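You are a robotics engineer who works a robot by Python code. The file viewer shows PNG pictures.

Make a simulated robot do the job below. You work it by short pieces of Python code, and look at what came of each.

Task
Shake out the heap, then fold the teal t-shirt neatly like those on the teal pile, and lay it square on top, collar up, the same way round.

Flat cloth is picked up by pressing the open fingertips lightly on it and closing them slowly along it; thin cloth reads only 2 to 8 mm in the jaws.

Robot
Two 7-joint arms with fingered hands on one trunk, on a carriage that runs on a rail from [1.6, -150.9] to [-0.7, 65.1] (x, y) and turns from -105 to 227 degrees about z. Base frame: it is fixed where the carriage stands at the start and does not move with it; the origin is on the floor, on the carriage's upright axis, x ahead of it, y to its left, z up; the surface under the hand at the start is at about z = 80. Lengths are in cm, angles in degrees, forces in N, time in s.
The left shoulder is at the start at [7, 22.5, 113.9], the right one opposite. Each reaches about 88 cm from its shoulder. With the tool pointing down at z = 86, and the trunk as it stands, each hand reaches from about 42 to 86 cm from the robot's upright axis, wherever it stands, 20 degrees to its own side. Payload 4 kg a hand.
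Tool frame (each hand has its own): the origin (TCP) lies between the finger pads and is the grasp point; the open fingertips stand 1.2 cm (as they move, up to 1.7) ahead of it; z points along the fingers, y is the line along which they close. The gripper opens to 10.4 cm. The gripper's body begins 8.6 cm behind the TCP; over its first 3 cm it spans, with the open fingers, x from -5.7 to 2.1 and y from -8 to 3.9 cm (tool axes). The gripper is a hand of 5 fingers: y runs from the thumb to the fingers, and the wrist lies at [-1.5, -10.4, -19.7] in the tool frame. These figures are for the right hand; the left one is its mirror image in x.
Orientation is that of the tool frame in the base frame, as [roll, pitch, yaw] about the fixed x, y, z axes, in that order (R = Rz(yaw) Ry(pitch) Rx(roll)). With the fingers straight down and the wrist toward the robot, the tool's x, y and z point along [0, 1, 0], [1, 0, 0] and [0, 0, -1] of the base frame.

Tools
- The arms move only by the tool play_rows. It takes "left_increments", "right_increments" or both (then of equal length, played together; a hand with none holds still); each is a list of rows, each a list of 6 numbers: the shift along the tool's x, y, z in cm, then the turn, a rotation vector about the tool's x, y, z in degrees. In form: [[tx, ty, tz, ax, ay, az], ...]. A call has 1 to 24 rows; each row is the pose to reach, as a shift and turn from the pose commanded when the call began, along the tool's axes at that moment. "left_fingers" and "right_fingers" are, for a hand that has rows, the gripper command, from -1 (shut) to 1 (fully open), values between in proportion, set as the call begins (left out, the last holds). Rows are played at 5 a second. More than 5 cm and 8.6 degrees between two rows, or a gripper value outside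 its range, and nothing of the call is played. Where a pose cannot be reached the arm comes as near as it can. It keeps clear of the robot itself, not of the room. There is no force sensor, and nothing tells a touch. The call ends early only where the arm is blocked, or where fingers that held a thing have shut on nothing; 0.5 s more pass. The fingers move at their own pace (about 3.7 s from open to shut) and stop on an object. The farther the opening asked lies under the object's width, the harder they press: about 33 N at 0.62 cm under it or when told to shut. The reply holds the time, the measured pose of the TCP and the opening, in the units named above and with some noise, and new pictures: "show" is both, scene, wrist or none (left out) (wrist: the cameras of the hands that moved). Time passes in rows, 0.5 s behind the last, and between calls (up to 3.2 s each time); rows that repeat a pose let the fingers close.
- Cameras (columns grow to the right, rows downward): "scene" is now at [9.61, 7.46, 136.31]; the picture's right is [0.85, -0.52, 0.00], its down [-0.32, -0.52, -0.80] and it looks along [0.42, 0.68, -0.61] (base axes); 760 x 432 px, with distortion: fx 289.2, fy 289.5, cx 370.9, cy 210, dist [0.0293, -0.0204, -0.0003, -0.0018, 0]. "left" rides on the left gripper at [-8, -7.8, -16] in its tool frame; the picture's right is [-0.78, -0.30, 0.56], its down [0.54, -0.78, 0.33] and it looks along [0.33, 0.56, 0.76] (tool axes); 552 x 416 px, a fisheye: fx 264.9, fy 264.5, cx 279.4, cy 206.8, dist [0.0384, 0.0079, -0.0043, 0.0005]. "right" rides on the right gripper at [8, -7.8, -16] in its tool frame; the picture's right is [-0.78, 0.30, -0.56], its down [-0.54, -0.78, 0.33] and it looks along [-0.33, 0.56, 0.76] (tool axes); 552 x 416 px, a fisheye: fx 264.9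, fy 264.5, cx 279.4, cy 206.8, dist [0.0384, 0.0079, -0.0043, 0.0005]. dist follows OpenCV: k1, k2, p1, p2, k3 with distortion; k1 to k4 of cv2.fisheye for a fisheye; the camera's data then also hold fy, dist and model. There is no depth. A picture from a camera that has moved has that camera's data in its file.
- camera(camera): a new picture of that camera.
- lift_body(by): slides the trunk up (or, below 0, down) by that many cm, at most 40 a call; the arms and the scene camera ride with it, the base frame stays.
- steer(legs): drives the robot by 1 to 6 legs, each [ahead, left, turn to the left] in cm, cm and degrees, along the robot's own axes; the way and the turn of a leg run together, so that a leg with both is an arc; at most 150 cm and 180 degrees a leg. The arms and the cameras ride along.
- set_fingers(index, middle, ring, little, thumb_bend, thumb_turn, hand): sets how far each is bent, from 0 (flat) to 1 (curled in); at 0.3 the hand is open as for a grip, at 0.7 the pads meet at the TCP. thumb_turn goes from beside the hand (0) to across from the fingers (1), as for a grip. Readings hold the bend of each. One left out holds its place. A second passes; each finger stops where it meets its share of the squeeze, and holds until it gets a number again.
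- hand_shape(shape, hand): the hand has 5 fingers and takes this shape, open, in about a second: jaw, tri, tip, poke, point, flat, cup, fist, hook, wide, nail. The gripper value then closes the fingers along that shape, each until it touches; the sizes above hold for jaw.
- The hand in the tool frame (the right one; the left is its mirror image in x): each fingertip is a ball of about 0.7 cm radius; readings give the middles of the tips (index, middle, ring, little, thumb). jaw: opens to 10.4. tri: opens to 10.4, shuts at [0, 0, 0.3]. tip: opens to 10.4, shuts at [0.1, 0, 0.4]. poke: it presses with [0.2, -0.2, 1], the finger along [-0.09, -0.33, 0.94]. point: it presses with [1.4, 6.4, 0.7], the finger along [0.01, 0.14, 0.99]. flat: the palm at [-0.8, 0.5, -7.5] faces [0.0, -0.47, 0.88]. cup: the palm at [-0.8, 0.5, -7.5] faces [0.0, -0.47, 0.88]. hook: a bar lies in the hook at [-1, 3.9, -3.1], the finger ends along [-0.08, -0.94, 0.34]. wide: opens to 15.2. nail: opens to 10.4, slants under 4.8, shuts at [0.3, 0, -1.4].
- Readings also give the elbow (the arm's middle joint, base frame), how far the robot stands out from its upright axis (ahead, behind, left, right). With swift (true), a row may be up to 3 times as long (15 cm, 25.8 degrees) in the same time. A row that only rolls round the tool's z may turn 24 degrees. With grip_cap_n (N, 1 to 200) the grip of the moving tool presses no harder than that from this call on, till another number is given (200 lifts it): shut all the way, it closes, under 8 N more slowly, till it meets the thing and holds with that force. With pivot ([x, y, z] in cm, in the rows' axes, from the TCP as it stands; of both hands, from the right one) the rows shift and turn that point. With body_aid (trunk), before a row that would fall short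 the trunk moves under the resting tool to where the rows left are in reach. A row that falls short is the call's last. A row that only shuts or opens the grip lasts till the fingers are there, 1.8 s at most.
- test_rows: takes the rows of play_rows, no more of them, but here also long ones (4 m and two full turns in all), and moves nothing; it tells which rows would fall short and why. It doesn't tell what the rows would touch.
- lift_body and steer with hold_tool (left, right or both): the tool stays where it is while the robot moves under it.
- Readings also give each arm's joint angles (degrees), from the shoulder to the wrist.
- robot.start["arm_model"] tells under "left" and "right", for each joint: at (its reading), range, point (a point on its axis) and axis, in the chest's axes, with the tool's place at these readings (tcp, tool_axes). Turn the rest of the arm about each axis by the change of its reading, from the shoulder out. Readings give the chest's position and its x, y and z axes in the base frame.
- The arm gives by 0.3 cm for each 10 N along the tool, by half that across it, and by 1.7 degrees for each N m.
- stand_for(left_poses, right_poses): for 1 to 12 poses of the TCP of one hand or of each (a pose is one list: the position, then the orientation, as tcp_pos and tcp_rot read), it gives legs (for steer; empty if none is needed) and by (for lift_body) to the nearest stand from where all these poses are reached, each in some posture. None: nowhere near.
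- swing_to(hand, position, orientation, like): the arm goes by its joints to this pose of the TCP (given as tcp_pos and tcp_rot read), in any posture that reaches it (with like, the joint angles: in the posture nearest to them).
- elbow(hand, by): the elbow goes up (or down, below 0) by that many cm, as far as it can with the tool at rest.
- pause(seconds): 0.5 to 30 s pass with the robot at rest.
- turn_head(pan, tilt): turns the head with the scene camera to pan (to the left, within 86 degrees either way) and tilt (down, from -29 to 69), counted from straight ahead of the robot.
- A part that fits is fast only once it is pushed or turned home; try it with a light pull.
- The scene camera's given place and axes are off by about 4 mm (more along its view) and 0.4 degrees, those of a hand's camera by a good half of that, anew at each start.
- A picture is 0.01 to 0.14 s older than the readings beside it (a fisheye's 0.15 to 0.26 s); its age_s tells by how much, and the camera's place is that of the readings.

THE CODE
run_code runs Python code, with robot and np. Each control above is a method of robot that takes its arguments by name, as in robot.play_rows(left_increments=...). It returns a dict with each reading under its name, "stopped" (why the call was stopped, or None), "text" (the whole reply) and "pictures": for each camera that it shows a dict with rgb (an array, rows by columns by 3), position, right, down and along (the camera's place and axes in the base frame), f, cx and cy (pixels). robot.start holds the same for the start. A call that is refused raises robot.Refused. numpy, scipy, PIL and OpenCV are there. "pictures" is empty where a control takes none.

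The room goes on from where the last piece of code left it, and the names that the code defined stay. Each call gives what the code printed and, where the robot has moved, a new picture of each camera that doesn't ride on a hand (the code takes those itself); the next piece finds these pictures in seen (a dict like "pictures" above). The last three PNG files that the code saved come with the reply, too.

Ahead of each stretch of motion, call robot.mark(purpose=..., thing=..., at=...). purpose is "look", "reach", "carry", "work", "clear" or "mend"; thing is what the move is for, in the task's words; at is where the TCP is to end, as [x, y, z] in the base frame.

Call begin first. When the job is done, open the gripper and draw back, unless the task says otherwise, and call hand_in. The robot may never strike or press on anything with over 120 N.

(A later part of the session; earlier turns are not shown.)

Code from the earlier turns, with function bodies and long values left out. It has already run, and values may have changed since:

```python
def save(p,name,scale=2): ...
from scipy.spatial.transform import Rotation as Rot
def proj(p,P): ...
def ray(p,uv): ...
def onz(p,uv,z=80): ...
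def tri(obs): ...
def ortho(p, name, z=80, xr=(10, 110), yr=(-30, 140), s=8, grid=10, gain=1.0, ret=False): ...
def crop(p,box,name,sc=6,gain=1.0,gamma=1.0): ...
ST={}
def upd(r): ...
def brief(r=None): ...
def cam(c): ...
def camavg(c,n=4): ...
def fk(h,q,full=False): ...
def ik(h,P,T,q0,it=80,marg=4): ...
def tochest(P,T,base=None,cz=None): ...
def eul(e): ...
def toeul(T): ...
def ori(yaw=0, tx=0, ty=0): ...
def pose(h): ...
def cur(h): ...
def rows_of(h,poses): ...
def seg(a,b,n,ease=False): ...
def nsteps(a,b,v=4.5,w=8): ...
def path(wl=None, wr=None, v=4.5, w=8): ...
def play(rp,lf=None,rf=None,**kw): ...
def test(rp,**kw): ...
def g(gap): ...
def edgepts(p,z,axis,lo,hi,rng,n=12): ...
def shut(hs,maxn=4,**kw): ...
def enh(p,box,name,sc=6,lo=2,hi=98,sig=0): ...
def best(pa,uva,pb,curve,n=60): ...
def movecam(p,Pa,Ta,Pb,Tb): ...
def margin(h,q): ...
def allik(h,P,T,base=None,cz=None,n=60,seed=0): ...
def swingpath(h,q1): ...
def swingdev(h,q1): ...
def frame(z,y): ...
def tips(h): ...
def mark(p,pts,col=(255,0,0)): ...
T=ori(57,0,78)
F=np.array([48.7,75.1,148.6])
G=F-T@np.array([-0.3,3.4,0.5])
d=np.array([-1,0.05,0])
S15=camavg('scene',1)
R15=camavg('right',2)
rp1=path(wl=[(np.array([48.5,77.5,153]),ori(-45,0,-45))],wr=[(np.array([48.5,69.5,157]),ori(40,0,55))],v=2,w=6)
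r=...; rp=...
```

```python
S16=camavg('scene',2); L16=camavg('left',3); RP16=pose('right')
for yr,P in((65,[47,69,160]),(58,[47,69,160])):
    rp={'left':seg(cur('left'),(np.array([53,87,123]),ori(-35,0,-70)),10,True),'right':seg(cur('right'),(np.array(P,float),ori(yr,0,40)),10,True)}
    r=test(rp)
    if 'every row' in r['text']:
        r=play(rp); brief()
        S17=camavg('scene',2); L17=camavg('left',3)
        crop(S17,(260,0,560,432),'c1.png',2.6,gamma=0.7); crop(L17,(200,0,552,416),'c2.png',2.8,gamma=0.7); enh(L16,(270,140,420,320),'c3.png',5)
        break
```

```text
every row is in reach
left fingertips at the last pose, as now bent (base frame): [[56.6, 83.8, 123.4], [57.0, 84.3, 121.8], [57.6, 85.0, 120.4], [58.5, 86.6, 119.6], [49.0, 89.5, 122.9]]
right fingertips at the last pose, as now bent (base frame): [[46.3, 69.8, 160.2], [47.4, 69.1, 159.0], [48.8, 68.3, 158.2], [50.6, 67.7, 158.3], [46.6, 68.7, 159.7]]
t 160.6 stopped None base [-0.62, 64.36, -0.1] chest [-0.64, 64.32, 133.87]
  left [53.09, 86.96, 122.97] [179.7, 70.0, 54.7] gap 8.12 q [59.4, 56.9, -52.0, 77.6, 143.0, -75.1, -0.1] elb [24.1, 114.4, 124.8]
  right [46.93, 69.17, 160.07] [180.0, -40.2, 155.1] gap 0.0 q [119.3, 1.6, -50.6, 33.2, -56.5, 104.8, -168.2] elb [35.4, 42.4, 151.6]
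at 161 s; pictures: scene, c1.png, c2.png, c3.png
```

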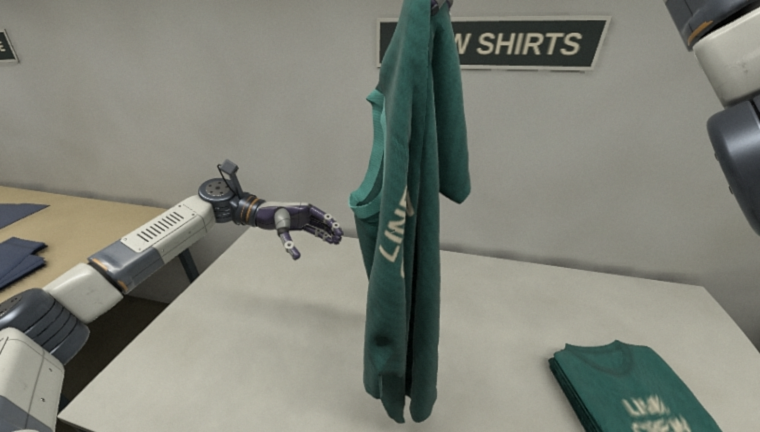

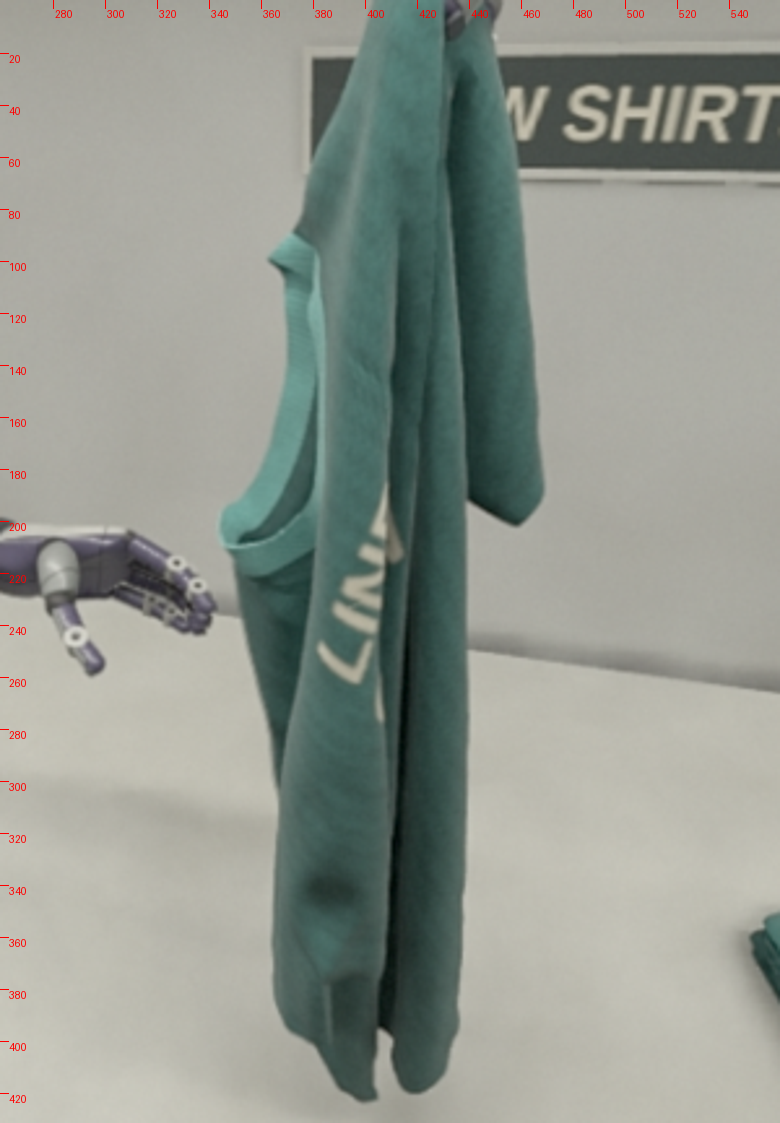

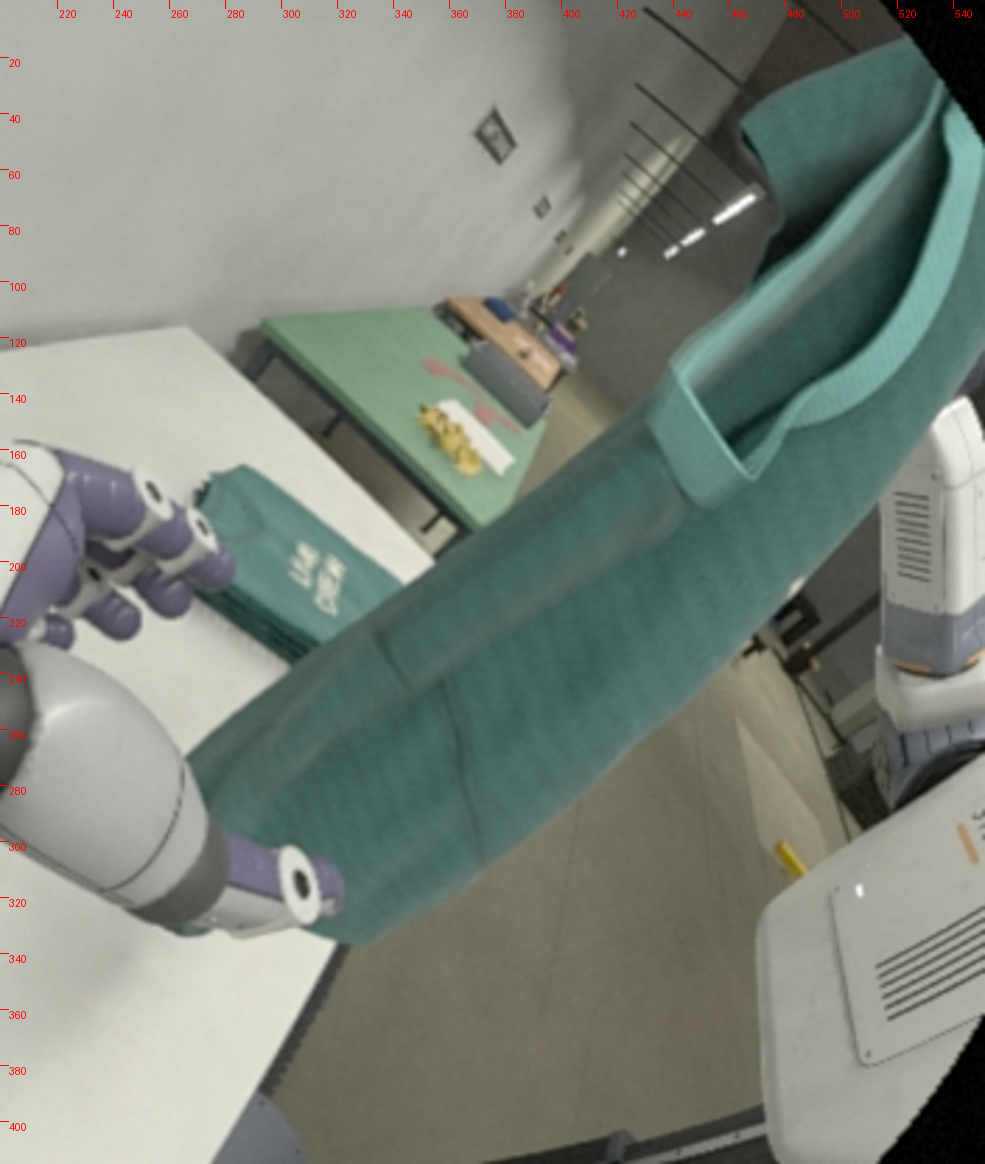

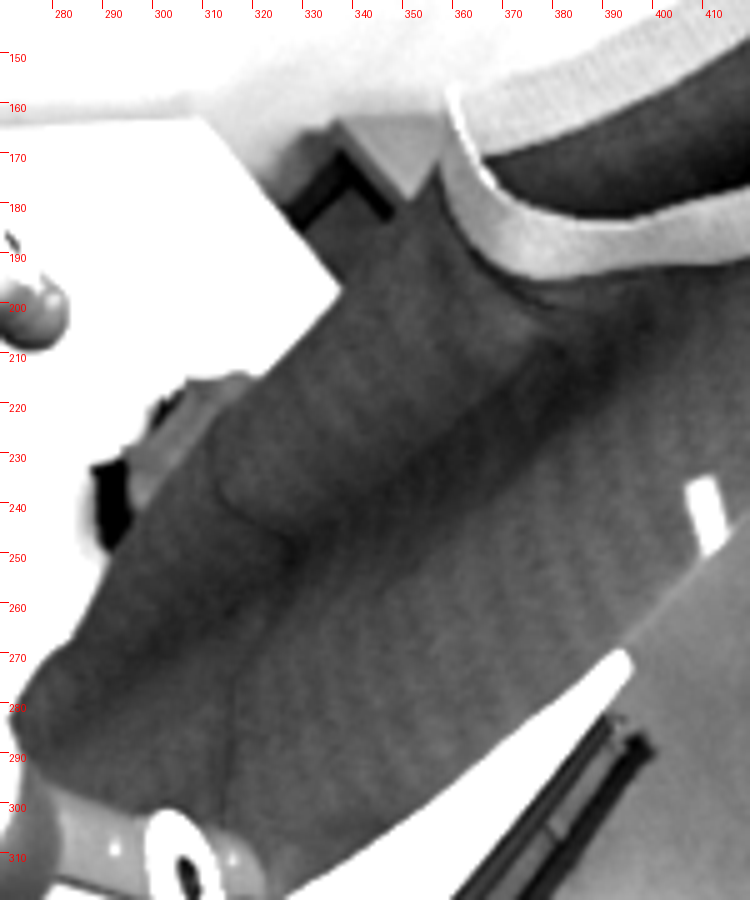

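```python
S17=camavg('scene',2); L17=camavg('left',3)
Pb,Tb=pose('right'); L16m=movecam(L16,*RP16,Pb,Tb)
enh(L17,(260,120,480,340),'c1.png',5); enh(S17,(335,180,450,430),'c2.png',4.5)
print('neck B tip',tri([(S17,(345,200)),(L17,(440,130))]),tri([(L16m,(359,158)),(L17,(440,130))]))
seam17=[(334,218),(334,228),(340,238),(346,246)]
for uv in[(313,225),(312,232),(314,238),(322,244)]: print(uv,best(L16m,uv,L17,seam17))
for uv in[(334,224),(340,238),(346,246),(358,245),(372,305)]:
    d=ray(L17,uv); print(uv,[((L17['position']+t*d).round(1).tolist(),proj(S17,L17['position']+t*d).round().tolist()) for t in(28,30,32,34,36)])
```

```text
neck B tip (array([ 50.74414636,  79.82300728, 135.39341833]), array([0.94, 0.94])) (array([ 51.07618127,  79.14178523, 135.89640471]), array([0.32, 0.32]))
(313, 225) (array([ 50.4,  76.9, 121.6]), array([337.2, 233.3]), np.float64(0.04))
(312, 232) (array([ 48.8,  77.1, 121.4]), array([345.7, 245.6]), np.float64(0.04))
(314, 238) (array([ 48.5,  76.1, 120.7]), array([346., 246.]), np.float64(0.78))
(322, 244) (array([ 49.3,  73.2, 119.3]), array([339.6, 237.3]), np.float64(0.04))
(334, 224) [([51.4, 77.2, 122.3], [364.0, 258.0]), ([51.2, 75.5, 121.3], [374.0, 264.0]), ([51.1, 73.7, 120.3], [383.0, 271.0]), ([50.9, 72.0, 119.4], [392.0, 277.0]), ([50.8, 70.3, 118.4], [401.0, 283.0])]
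(340, 238) [([49.9, 77.6, 121.9], [360.0, 265.0]), ([49.7, 75.9, 120.9], [369.0, 272.0]), ([49.4, 74.2, 119.9], [378.0, 279.0]), ([49.1, 72.5, 118.8], [387.0, 286.0]), ([48.9, 70.8, 117.8], [396.0, 293.0])]
(346, 246) [([48.9, 77.8, 121.8], [357.0, 269.0]), ([48.6, 76.1, 120.8], [366.0, 276.0]), ([48.2, 74.4, 119.8], [375.0, 284.0]), ([47.9, 72.8, 118.8], [384.0, 291.0]), ([47.5, 71.1, 117.8], [393.0, 298.0])]
(358, 245) [([48.1, 77.5, 122.7], [358.0, 268.0]), ([47.7, 75.8, 121.8], [367.0, 276.0]), ([47.3, 74.0, 120.9], [376.0, 283.0]), ([46.9, 72.3, 119.9], [386.0, 291.0]), ([46.5, 70.6, 119.0], [395.0, 299.0])]
(372, 305) [([42.9, 80.5, 120.9], [330.0, 296.0]), ([42.1, 79.0, 119.8], [338.0, 306.0]), ([41.4, 77.5, 118.7], [346.0, 317.0]), ([40.6, 76.0, 117.6], [354.0, 327.0]), ([39.8, 74.5, 116.6], [362.0, 338.0])]
at 161 s; pictures: c1.png, c2.png
```

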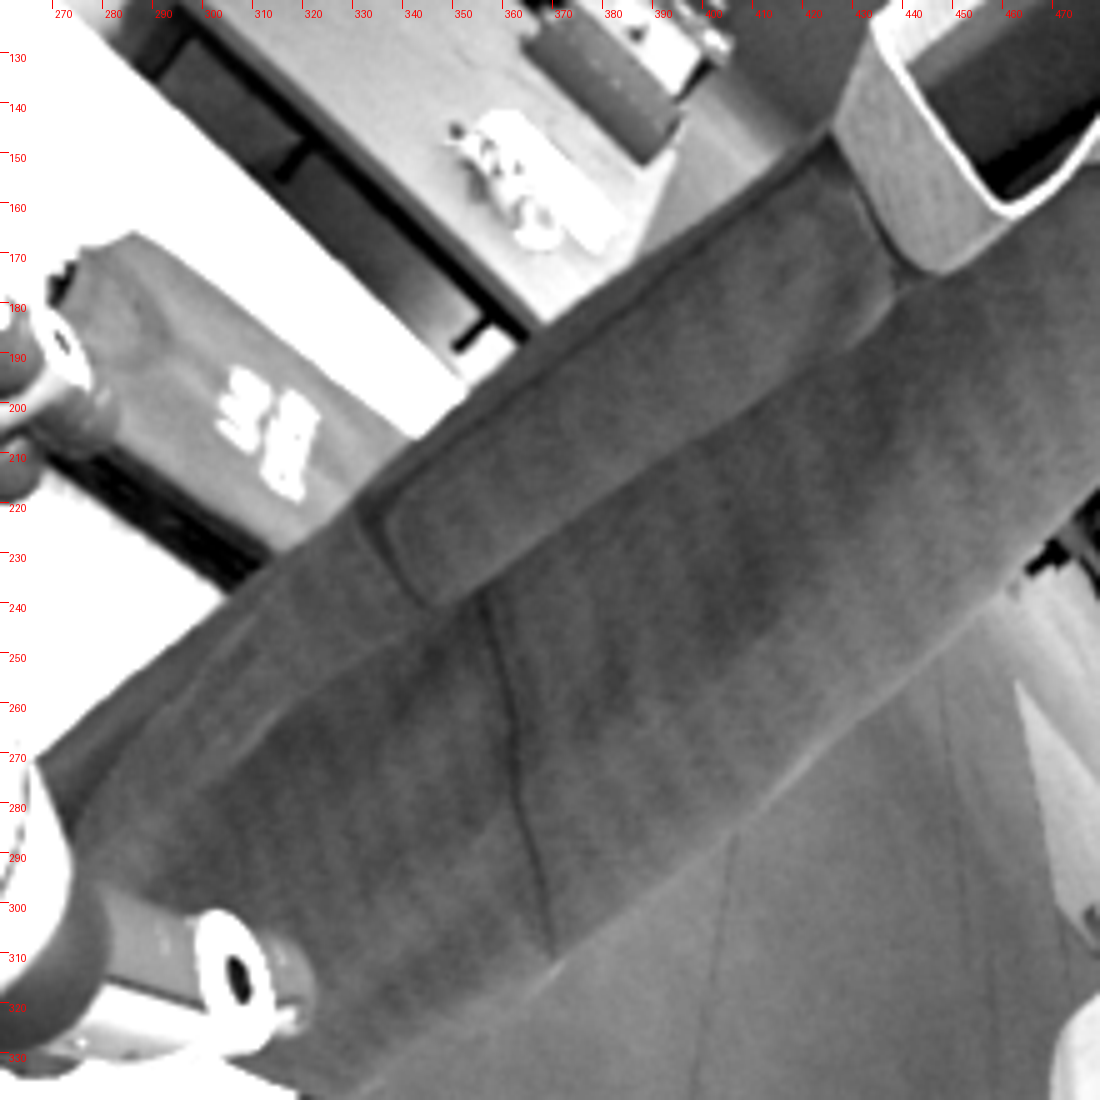

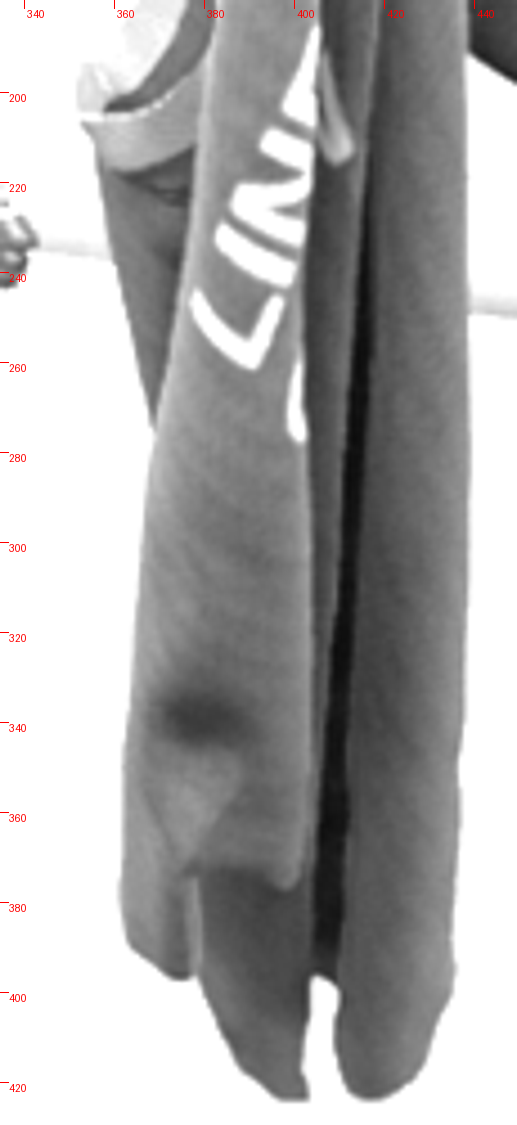

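```python
S17=camavg('scene',1); L17=camavg('left',3)
T=ori(-48,0,-72)
rp={'left':seg(cur('left'),(np.array([55.5,80,122]),T),4,True)}
r=play(rp,lf=g(7)); brief()
S18=camavg('scene',1); L18=camavg('left',3)
print(np.abs(S18['rgb']-S17['rgb'])[150:420,352:440].mean())
enh(L17,(260,120,480,340),'c1.png',4.5); enh(L18,(260,120,480,340),'c2.png',4.5); enh(S18,(335,180,450,430),'c3.png',3.5)
```

```text
t 162.7 stopped None base [-0.62, 64.36, -0.1] chest [-0.61, 64.31, 133.91]
  left [55.62, 79.91, 122.0] [179.7, 72.1, 41.8] gap 7.07 q [66.3, 40.0, -56.8, 62.2, 141.2, -85.6, -3.6] elb [31.6, 107.4, 124.0]
  right [46.95, 69.16, 160.07] [-180.0, -40.1, 155.1] gap 0.0 q [119.2, 1.7, -50.6, 33.4, -56.5, 104.8, -168.2] elb [35.4, 42.4, 151.6]
14.9665544332211
at 163 s; pictures: scene, c1.png, c2.png, c3.png
```

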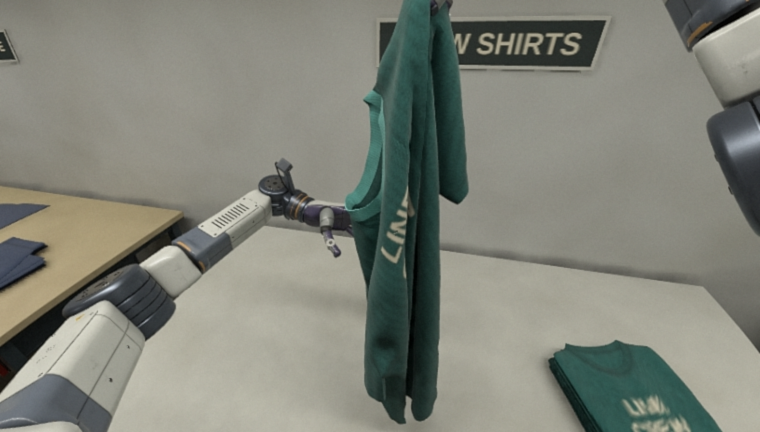

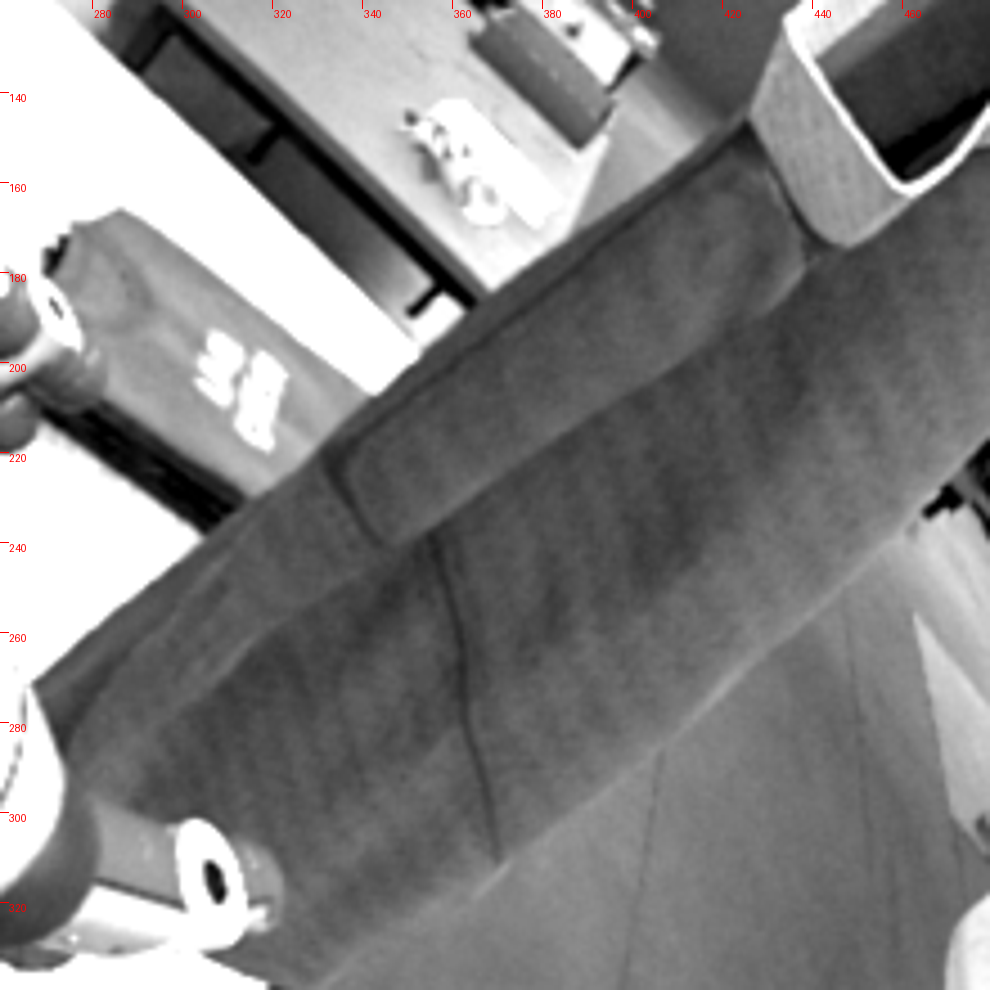

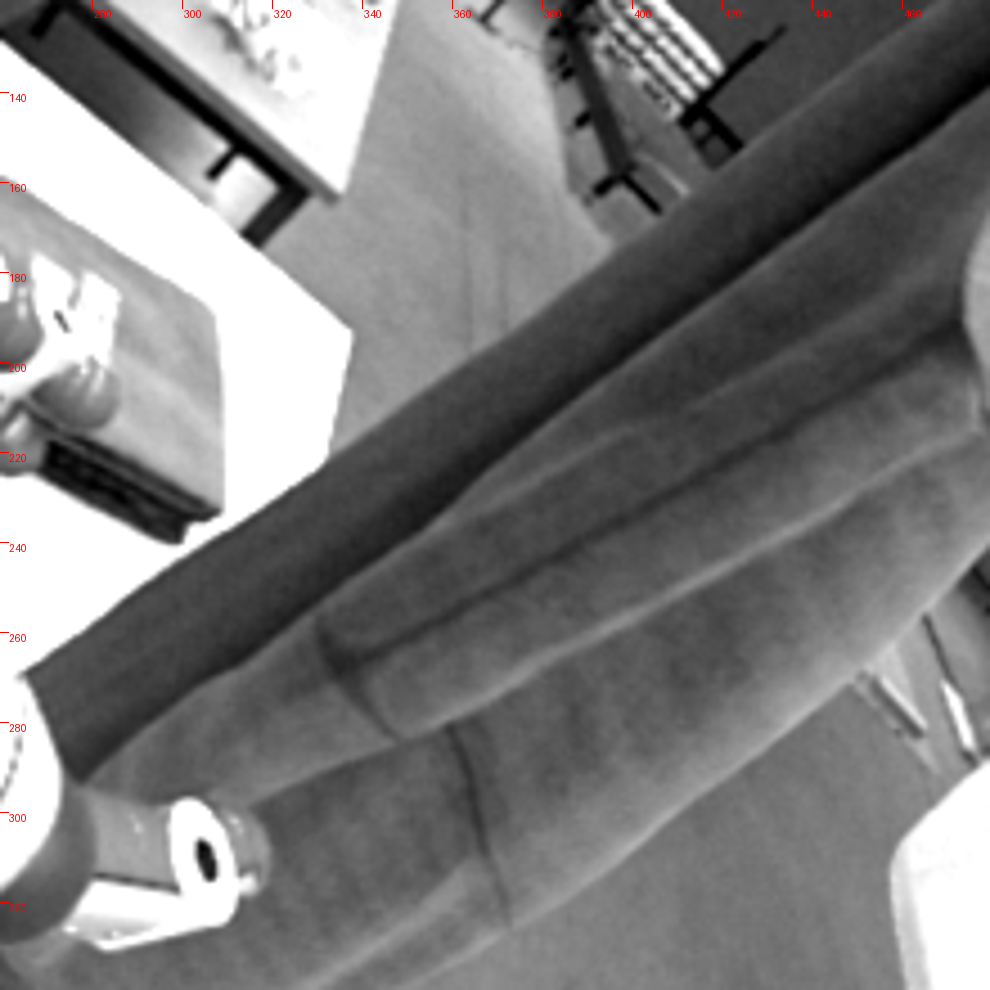

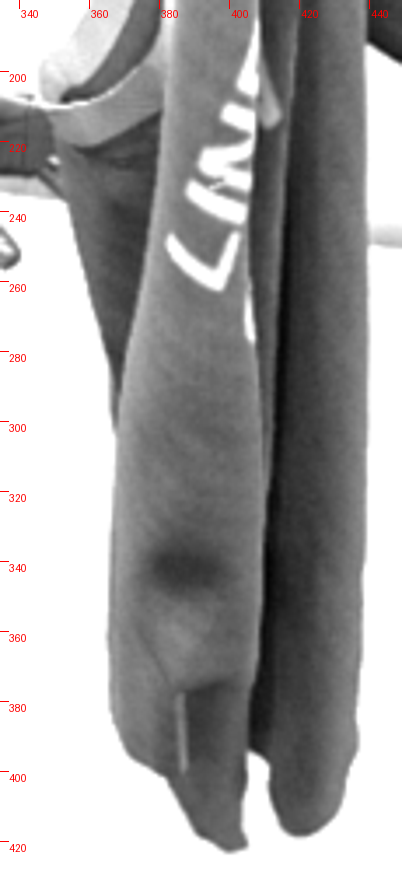

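```python
r=upd(robot.pause(seconds=3))
S18=camavg('scene',2); L18=camavg('left',3)
enh(L18,(260,160,480,380),'c2.png',4.5); enh(S18,(335,180,450,430),'c3.png',3.5)
```

```text
at 167 s; pictures: scene, c2.png, c3.png
```

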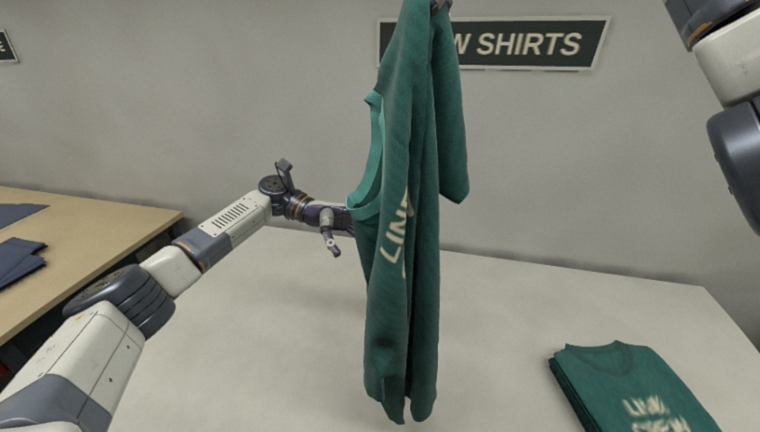

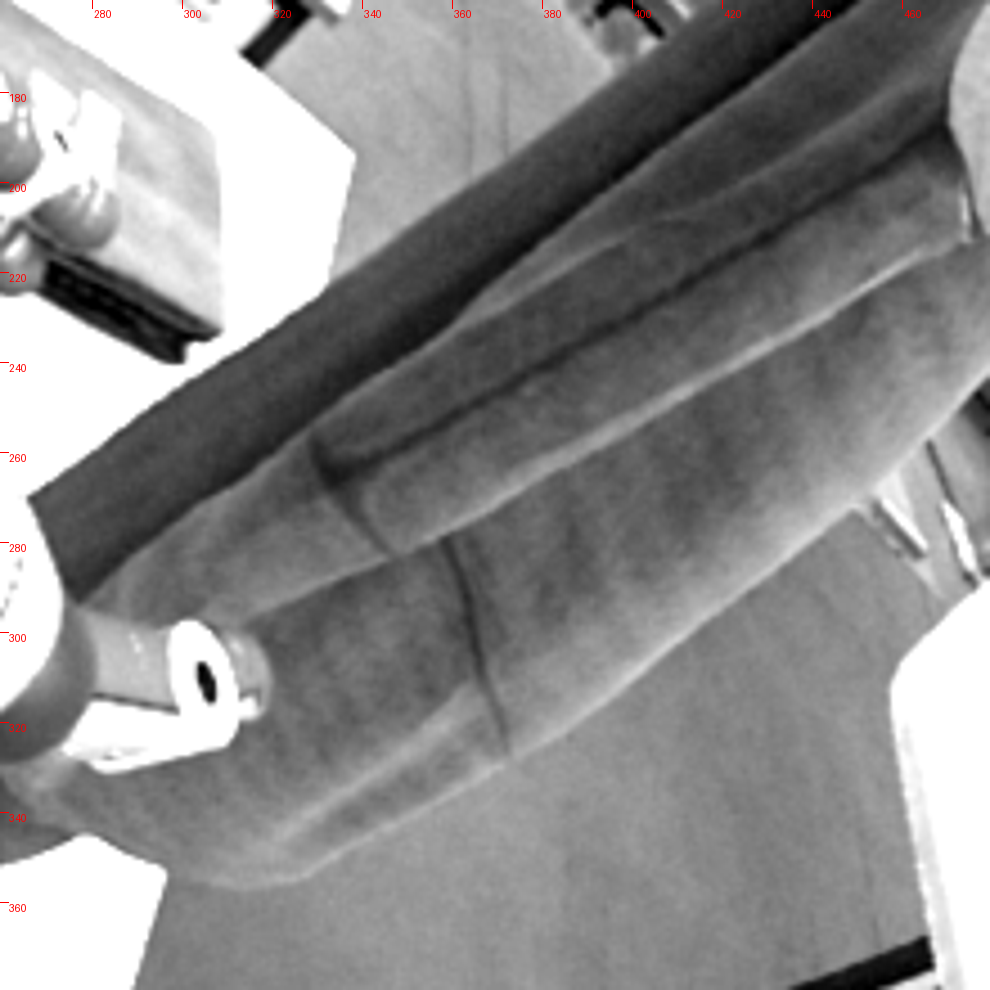

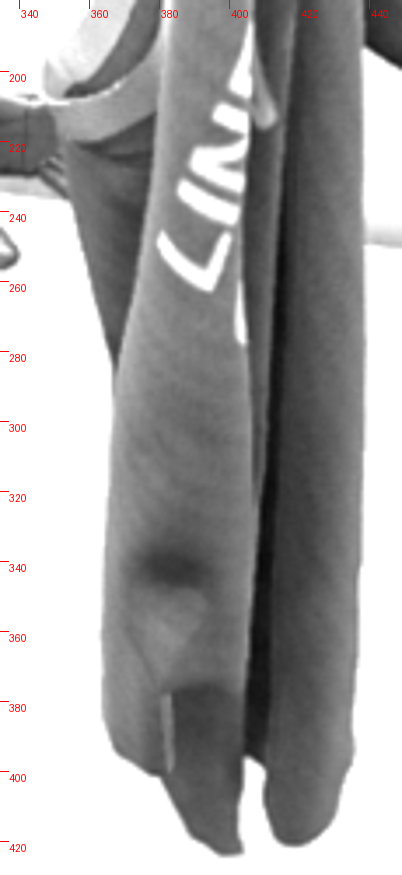

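```python
sil=[(352,220),(356,240),(362,262),(367,285),(369,296)]
for uv in[(333,265),(346,282),(329,256),(400,232),(412,247)]: print(uv,best(L18,uv,S18,sil))
print(tri([(L17,(335,222)),(L18,(333,265))]),tri([(L17,(345,241)),(L18,(346,282))]),tri([(L17,(370,311)),(L18,(373,327))]),tri([(L17,(363,275)),(L18,(365,303))]))
print(best(L18,(373,327),S18,[(376,250),(370,280),(366,310),(364,350)]))
print(tips('left').round(1))
for uv in[(329,256),(322,228)]:
    d=ray(L18,uv); print(uv,[((L18['position']+t*d).round(1).tolist(),proj(S18,L18['position']+t*d).round().tolist()) for t in(24,26,28,30,34,38)])
```

```text
(333, 265) (array([ 51.6,  78. , 122.7]), array([360.2, 255.3]), np.float64(0.08))
(346, 282) (array([ 48.4,  76.3, 120.8]), array([365.2, 276.8]), np.float64(0.1))
(329, 256) (array([ 52.8,  78.8, 123.7]), array([357.7, 246.3]), np.float64(0.12))
(400, 232) (array([ 50.9,  78.9, 128.9]), array([353.6, 228.1]), np.float64(0.09))
(412, 247) (array([ 48.6,  77.8, 128.3]), array([356.1, 240.4]), np.float64(0.0))
(array([ 51.60702054,  78.10992969, 122.90638681]), array([0.13, 0.13])) (array([ 49.37517419,  77.74897501, 122.04207468]), array([0.07, 0.07])) (array([ 38.39729186,  73.10251417, 114.99648998]), array([0.37, 0.37])) (array([ 44.20588172,  75.0920716 , 119.20361059]), array([0.09, 0.09]))
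(array([ 39.4,  74. , 116.3]), array([364.4, 341.9]), np.float64(0.05))
[[ 58.   76.5 122.5]
 [ 58.4  76.8 120.9]
 [ 59.2  77.3 119.5]
 [ 60.4  78.4 118.3]
 [ 52.5  83.  121.9]]
(329, 256) [([51.5, 75.9, 121.6], [372.0, 262.0]), ([50.8, 74.3, 120.5], [379.0, 270.0]), ([50.1, 72.8, 119.5], [387.0, 279.0]), ([49.4, 71.2, 118.4], [394.0, 288.0]), ([48.1, 68.2, 116.2], [410.0, 306.0]), ([46.7, 65.1, 114.1], [426.0, 324.0])]
(322, 228) [([53.5, 74.5, 122.6], [382.0, 252.0]), ([53.0, 72.8, 121.6], [390.0, 260.0]), ([52.4, 71.2, 120.6], [398.0, 267.0]), ([51.9, 69.5, 119.6], [406.0, 275.0]), ([50.9, 66.2, 117.6], [423.0, 290.0]), ([49.9, 62.9, 115.6], [440.0, 306.0])]
at 167 s; pictures: none, as the robot has not moved
```

```python
T=ori(-40,0,-80); G=np.array([49.2,74.8,120.8])
rp=path(wl=[(G-4*T[:,2],T),(G,T)],v=2.2); r=test(rp)
if 'every row' in r['text']:
    r=play(rp); brief(); print(tips('left').round(1))
    L19=camavg('left',2); enh(L19,(200,140,420,360),'c2.png',4.5)
```

```text
every row is in reach
left fingertips at the last pose, as now bent (base frame): [[52.2, 71.7, 121.3], [52.4, 71.9, 119.6], [52.9, 72.4, 118.0], [54.0, 73.5, 116.8], [45.8, 77.3, 120.7]]
t 168.5 stopped None base [-0.62, 64.36, -0.1] chest [-0.69, 64.35, 133.91]
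  left [49.28, 74.79, 120.8] [178.9, 79.9, 48.9] gap 7.14 q [51.0, 48.4, -51.2, 89.1, 142.8, -63.5, 5.0] elb [25.6, 111.2, 120.0]
  right [46.86, 69.25, 160.08] [-180.0, -40.1, 155.1] gap 0.0 q [119.2, 1.7, -50.6, 33.5, -56.5, 104.7, -168.2] elb [35.4, 42.4, 151.6]
[[ 52.1  71.7 121.3]
 [ 52.4  71.9 119.7]
 [ 52.9  72.4 118.2]
 [ 53.9  73.5 116.8]
 [ 45.7  77.4 120.7]]
at 169 s; pictures: scene, c2.png
```

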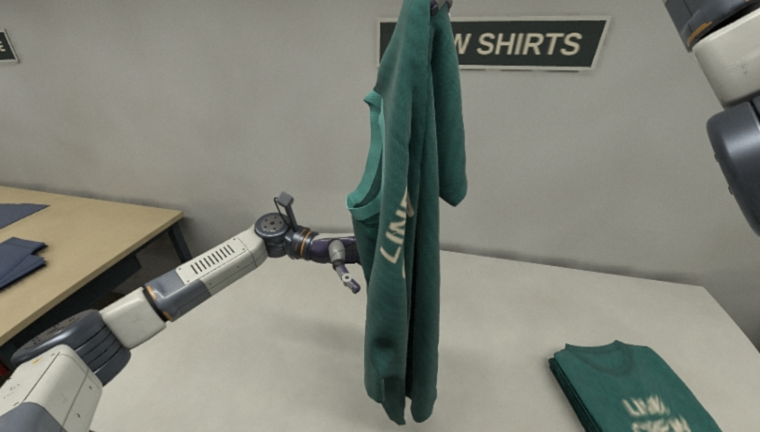

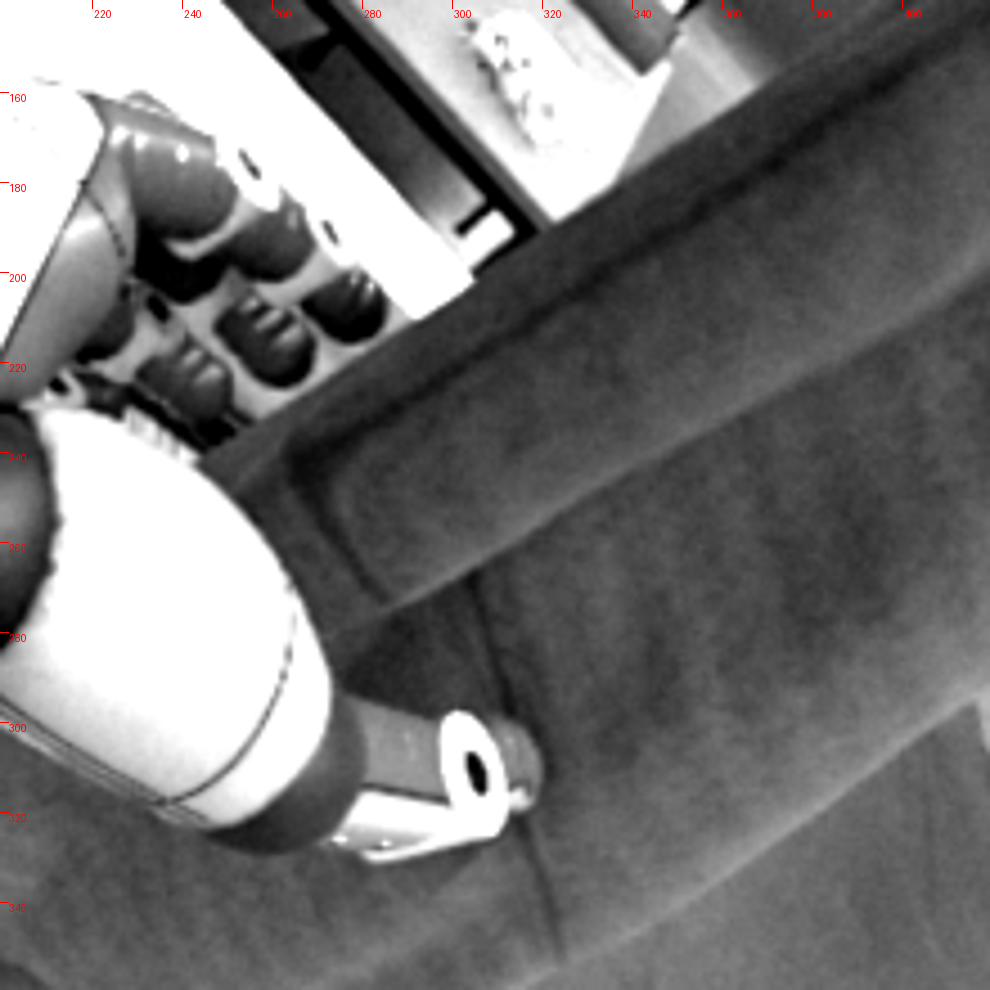

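```python
X,res=tri([(L18,(333,265)),(L19,(268,241))]); P,T=pose('left'); loc=T.T@(X-P); print(X,res,loc)
if loc[2]<-1.5:
    shut(['left']); brief()
    L19=camavg('left',2); crop(L19,(200,140,420,360),'c2.png',4.5,gamma=0.7)
```

```text
[ 51.00144389  76.8408599  121.87816294] [0.03 0.03] [-0.59198277  0.0032685  -2.82513299]
left gap 0.0 [0.69, 0.71, 0.72, 0.72, 0.71, 1.0] [[-0.76, 0.31, 0.41], [1.06, 0.19, 0.47], [2.8, -0.03, -0.08], [4.32, 0.1, -1.19], [0.27, -0.61, 0.28]]
t 174.7 stopped None base [-0.62, 64.36, -0.1] chest [-0.64, 64.33, 133.91]
  left [49.29, 74.79, 120.8] [178.8, 79.9, 48.8] gap 0.0 q [51.0, 48.5, -51.2, 89.1, 142.8, -63.5, 5.0] elb [25.6, 111.2, 120.0]
  right [46.92, 69.23, 160.05] [-180.0, -40.1, 155.1] gap 0.0 q [119.2, 1.7, -50.6, 33.5, -56.5, 104.7, -168.2] elb [35.5, 42.4, 151.6]
at 175 s; pictures: scene, c2.png
```

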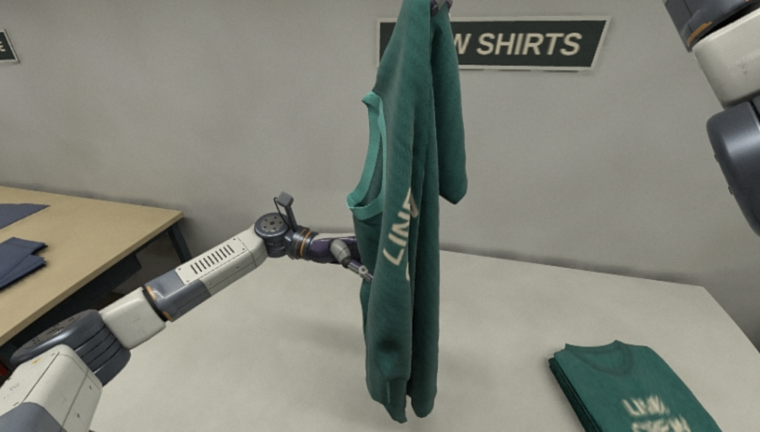

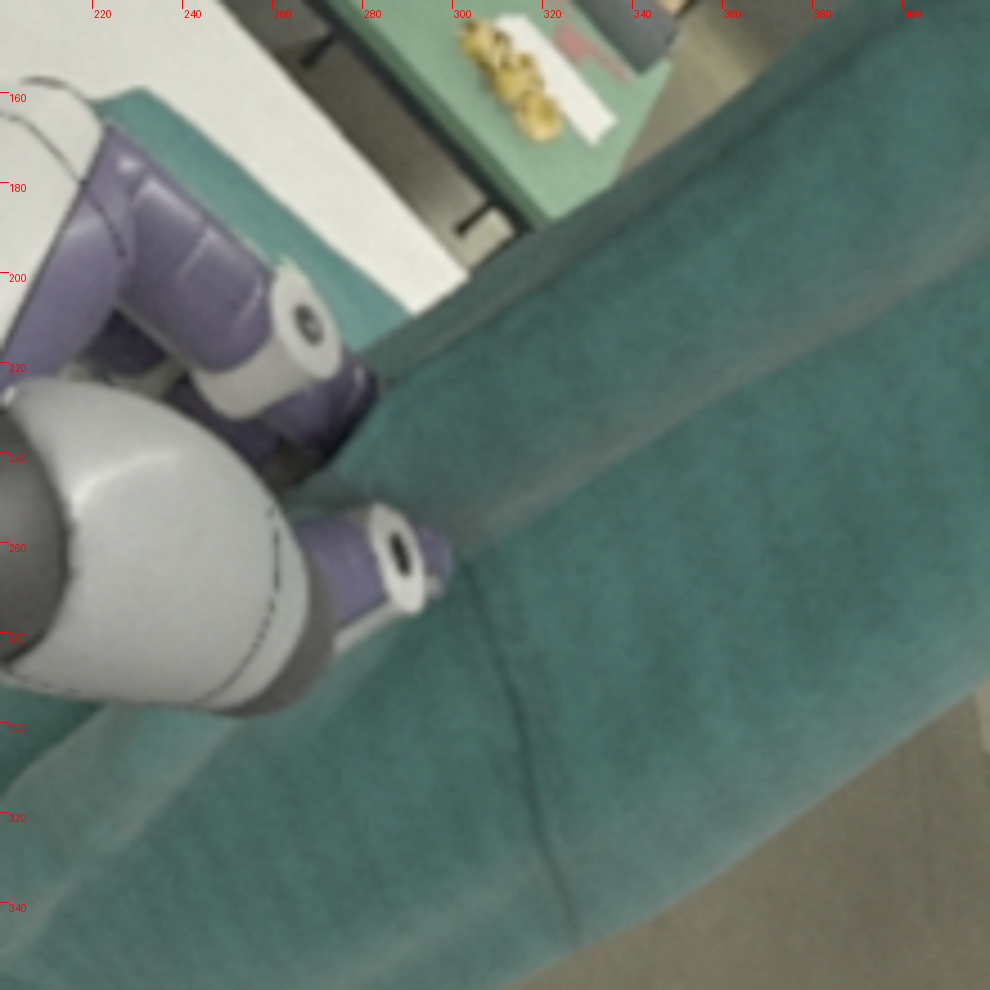

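```python
def twohand(cb,vb,Tl,Tr,n,L=None,ease=True):
    (pl,tl),(pr,tr)=cur('left'),cur('right'); ca=(pl+pr)/2; va=pl-pr; vb=np.array(vb,float); cb=np.array(cb,float)
    la,lb=np.linalg.norm(va),np.linalg.norm(vb); ax=np.cross(va,vb); ang=np.arctan2(np.linalg.norm(ax),va@vb); ax=ax/max(np.linalg.norm(ax),1e-9)
    ol=seg((pl,tl),(pl,Tl),n,ease); orr=seg((pr,tr),(pr,Tr),n,ease); out={'left':[],'right':[]}
    for i in range(1,n+1):
        s=i/n
        if ease: s=0.5*s+0.5*(3*s*s-2*s**3)
        l=la+(lb-la)*s-(L*np.sin(np.pi*s) if L else 0)
        v=Rot.from_rotvec(ax*ang*s).apply(va)/la*l; c=ca+(cb-ca)*s
        out['left'].append((c+v/2,ol[i-1][1])); out['right'].append((c-v/2,orr[i-1][1]))
    return out
rp=twohand([54,67,150],[0,39.5,0],ori(0,0,-25),ori(0,0,25),16,L=1.0)
r=test(rp)
if 'every row' in r['text']:
    robot.mark(purpose='work',thing='spread the t-shirt by both shoulders',at=[54,86.7,150])
    r=play(rp); brief(); print(ST['left_fingertips'],ST['right_fingertips'])
    S20=cam('scene'); crop(S20,(200,0,660,432),'c1.png',2.5,gamma=0.7)
```

```text
every row is in reach
left fingertips at the last pose, as now bent (base frame): [[54.3, 85.9, 149.9], [54.3, 87.6, 149.2], [54.0, 89.3, 148.8], [54.1, 91.1, 149.3], [53.5, 86.8, 149.7]]
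right fingertips at the last pose, as now bent (base frame): [[54.2, 48.3, 150.0], [54.3, 46.7, 149.1], [54.0, 44.9, 148.9], [54.2, 43.1, 149.4], [53.6, 47.4, 149.8]]
t 182.0 stopped None base [-0.62, 64.35, -0.1] chest [-0.61, 64.3, 133.87]
  left [54.03, 86.68, 150.01] [179.9, 25.1, 90.0] gap 0.0 q [111.5, 49.0, -59.0, 86.5, 93.2, -94.6, 51.0] elb [27.9, 111.3, 143.5]
  right [54.01, 47.43, 150.08] [-179.8, -25.1, 90.2] gap 0.0 q [115.5, 44.6, -65.3, 88.0, -85.5, 91.0, -122.6] elb [29.0, 19.2, 145.6]
[[-0.76, 0.31, 0.41], [1.06, 0.19, 0.47], [2.78, -0.17, 0.04], [4.32, 0.1, -1.19], [0.23, -0.51, 0.35]] [[0.62, 0.18, 0.41], [-1.13, 0.33, 0.57], [-2.88, 0.02, 0.03], [-4.23, 0.25, -1.2], [-0.2, -0.38, 0.19]]
at 182 s; pictures: scene, c1.png
```

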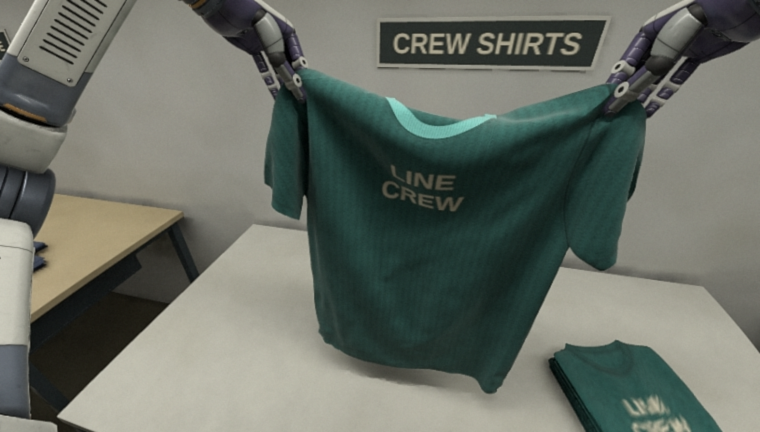

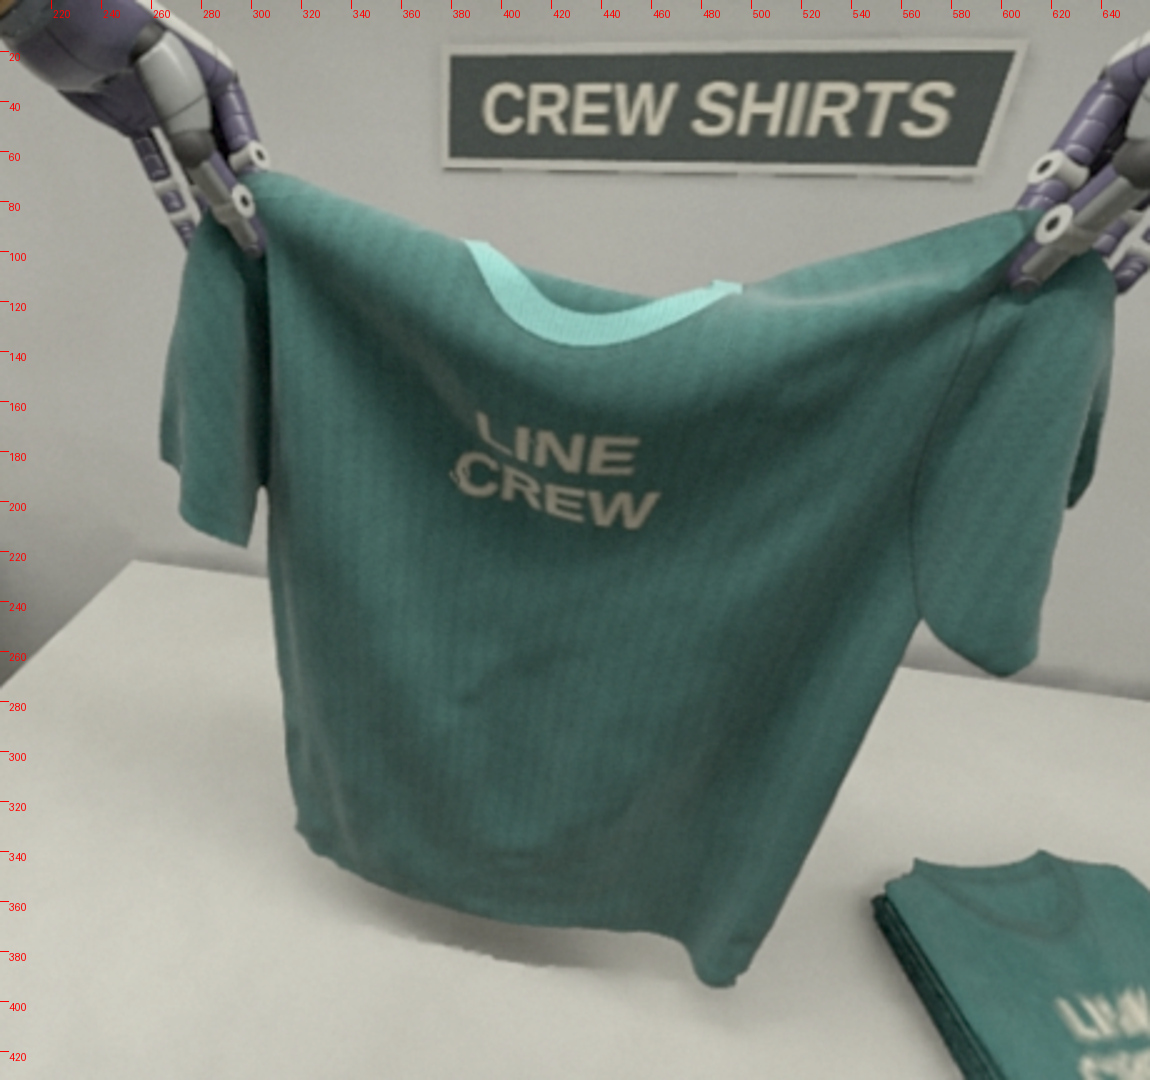

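```python
S20=camavg('scene',2); L20=camavg('left',2); R20=camavg('right',2)
def onx(p,uv,x):
    d=ray(p,uv); return p['position']+d*(x-p['position'][0])/d[0]
for nm,uv in[('hemL',(318,331)),('hemR',(490,392)),('hem mid',(400,367)),('pitL',(305,194)),('pitR',(569,247)),('neckL',(386,97)),('neckR',(496,114)),('cuffL',(298,218)),('cuffR',(603,269))]:
    print(nm,onx(S20,uv,54).round(1))
crop(L20,(0,0,552,416),'c1.png',2,gamma=0.7); crop(R20,(0,0,552,416),'c2.png',2,gamma=0.7); crop(S20,(200,0,660,432),'c3.png',2,gamma=0.7)
```

```text
hemL [54.  90.1 93.7]
hemR [54.  48.1 85.5]
hem mid [54.  69.3 86.8]
pitL [ 54.   88.6 132.5]
pitR [ 54.   45.6 129. ]
neckL [ 54.   74.5 149.3]
neckR [ 54.   60.1 147.9]
cuffL [ 54.   90.7 127.1]
cuffR [ 54.   39.9 125.8]
at 186 s; pictures: c1.png, c2.png, c3.png
```

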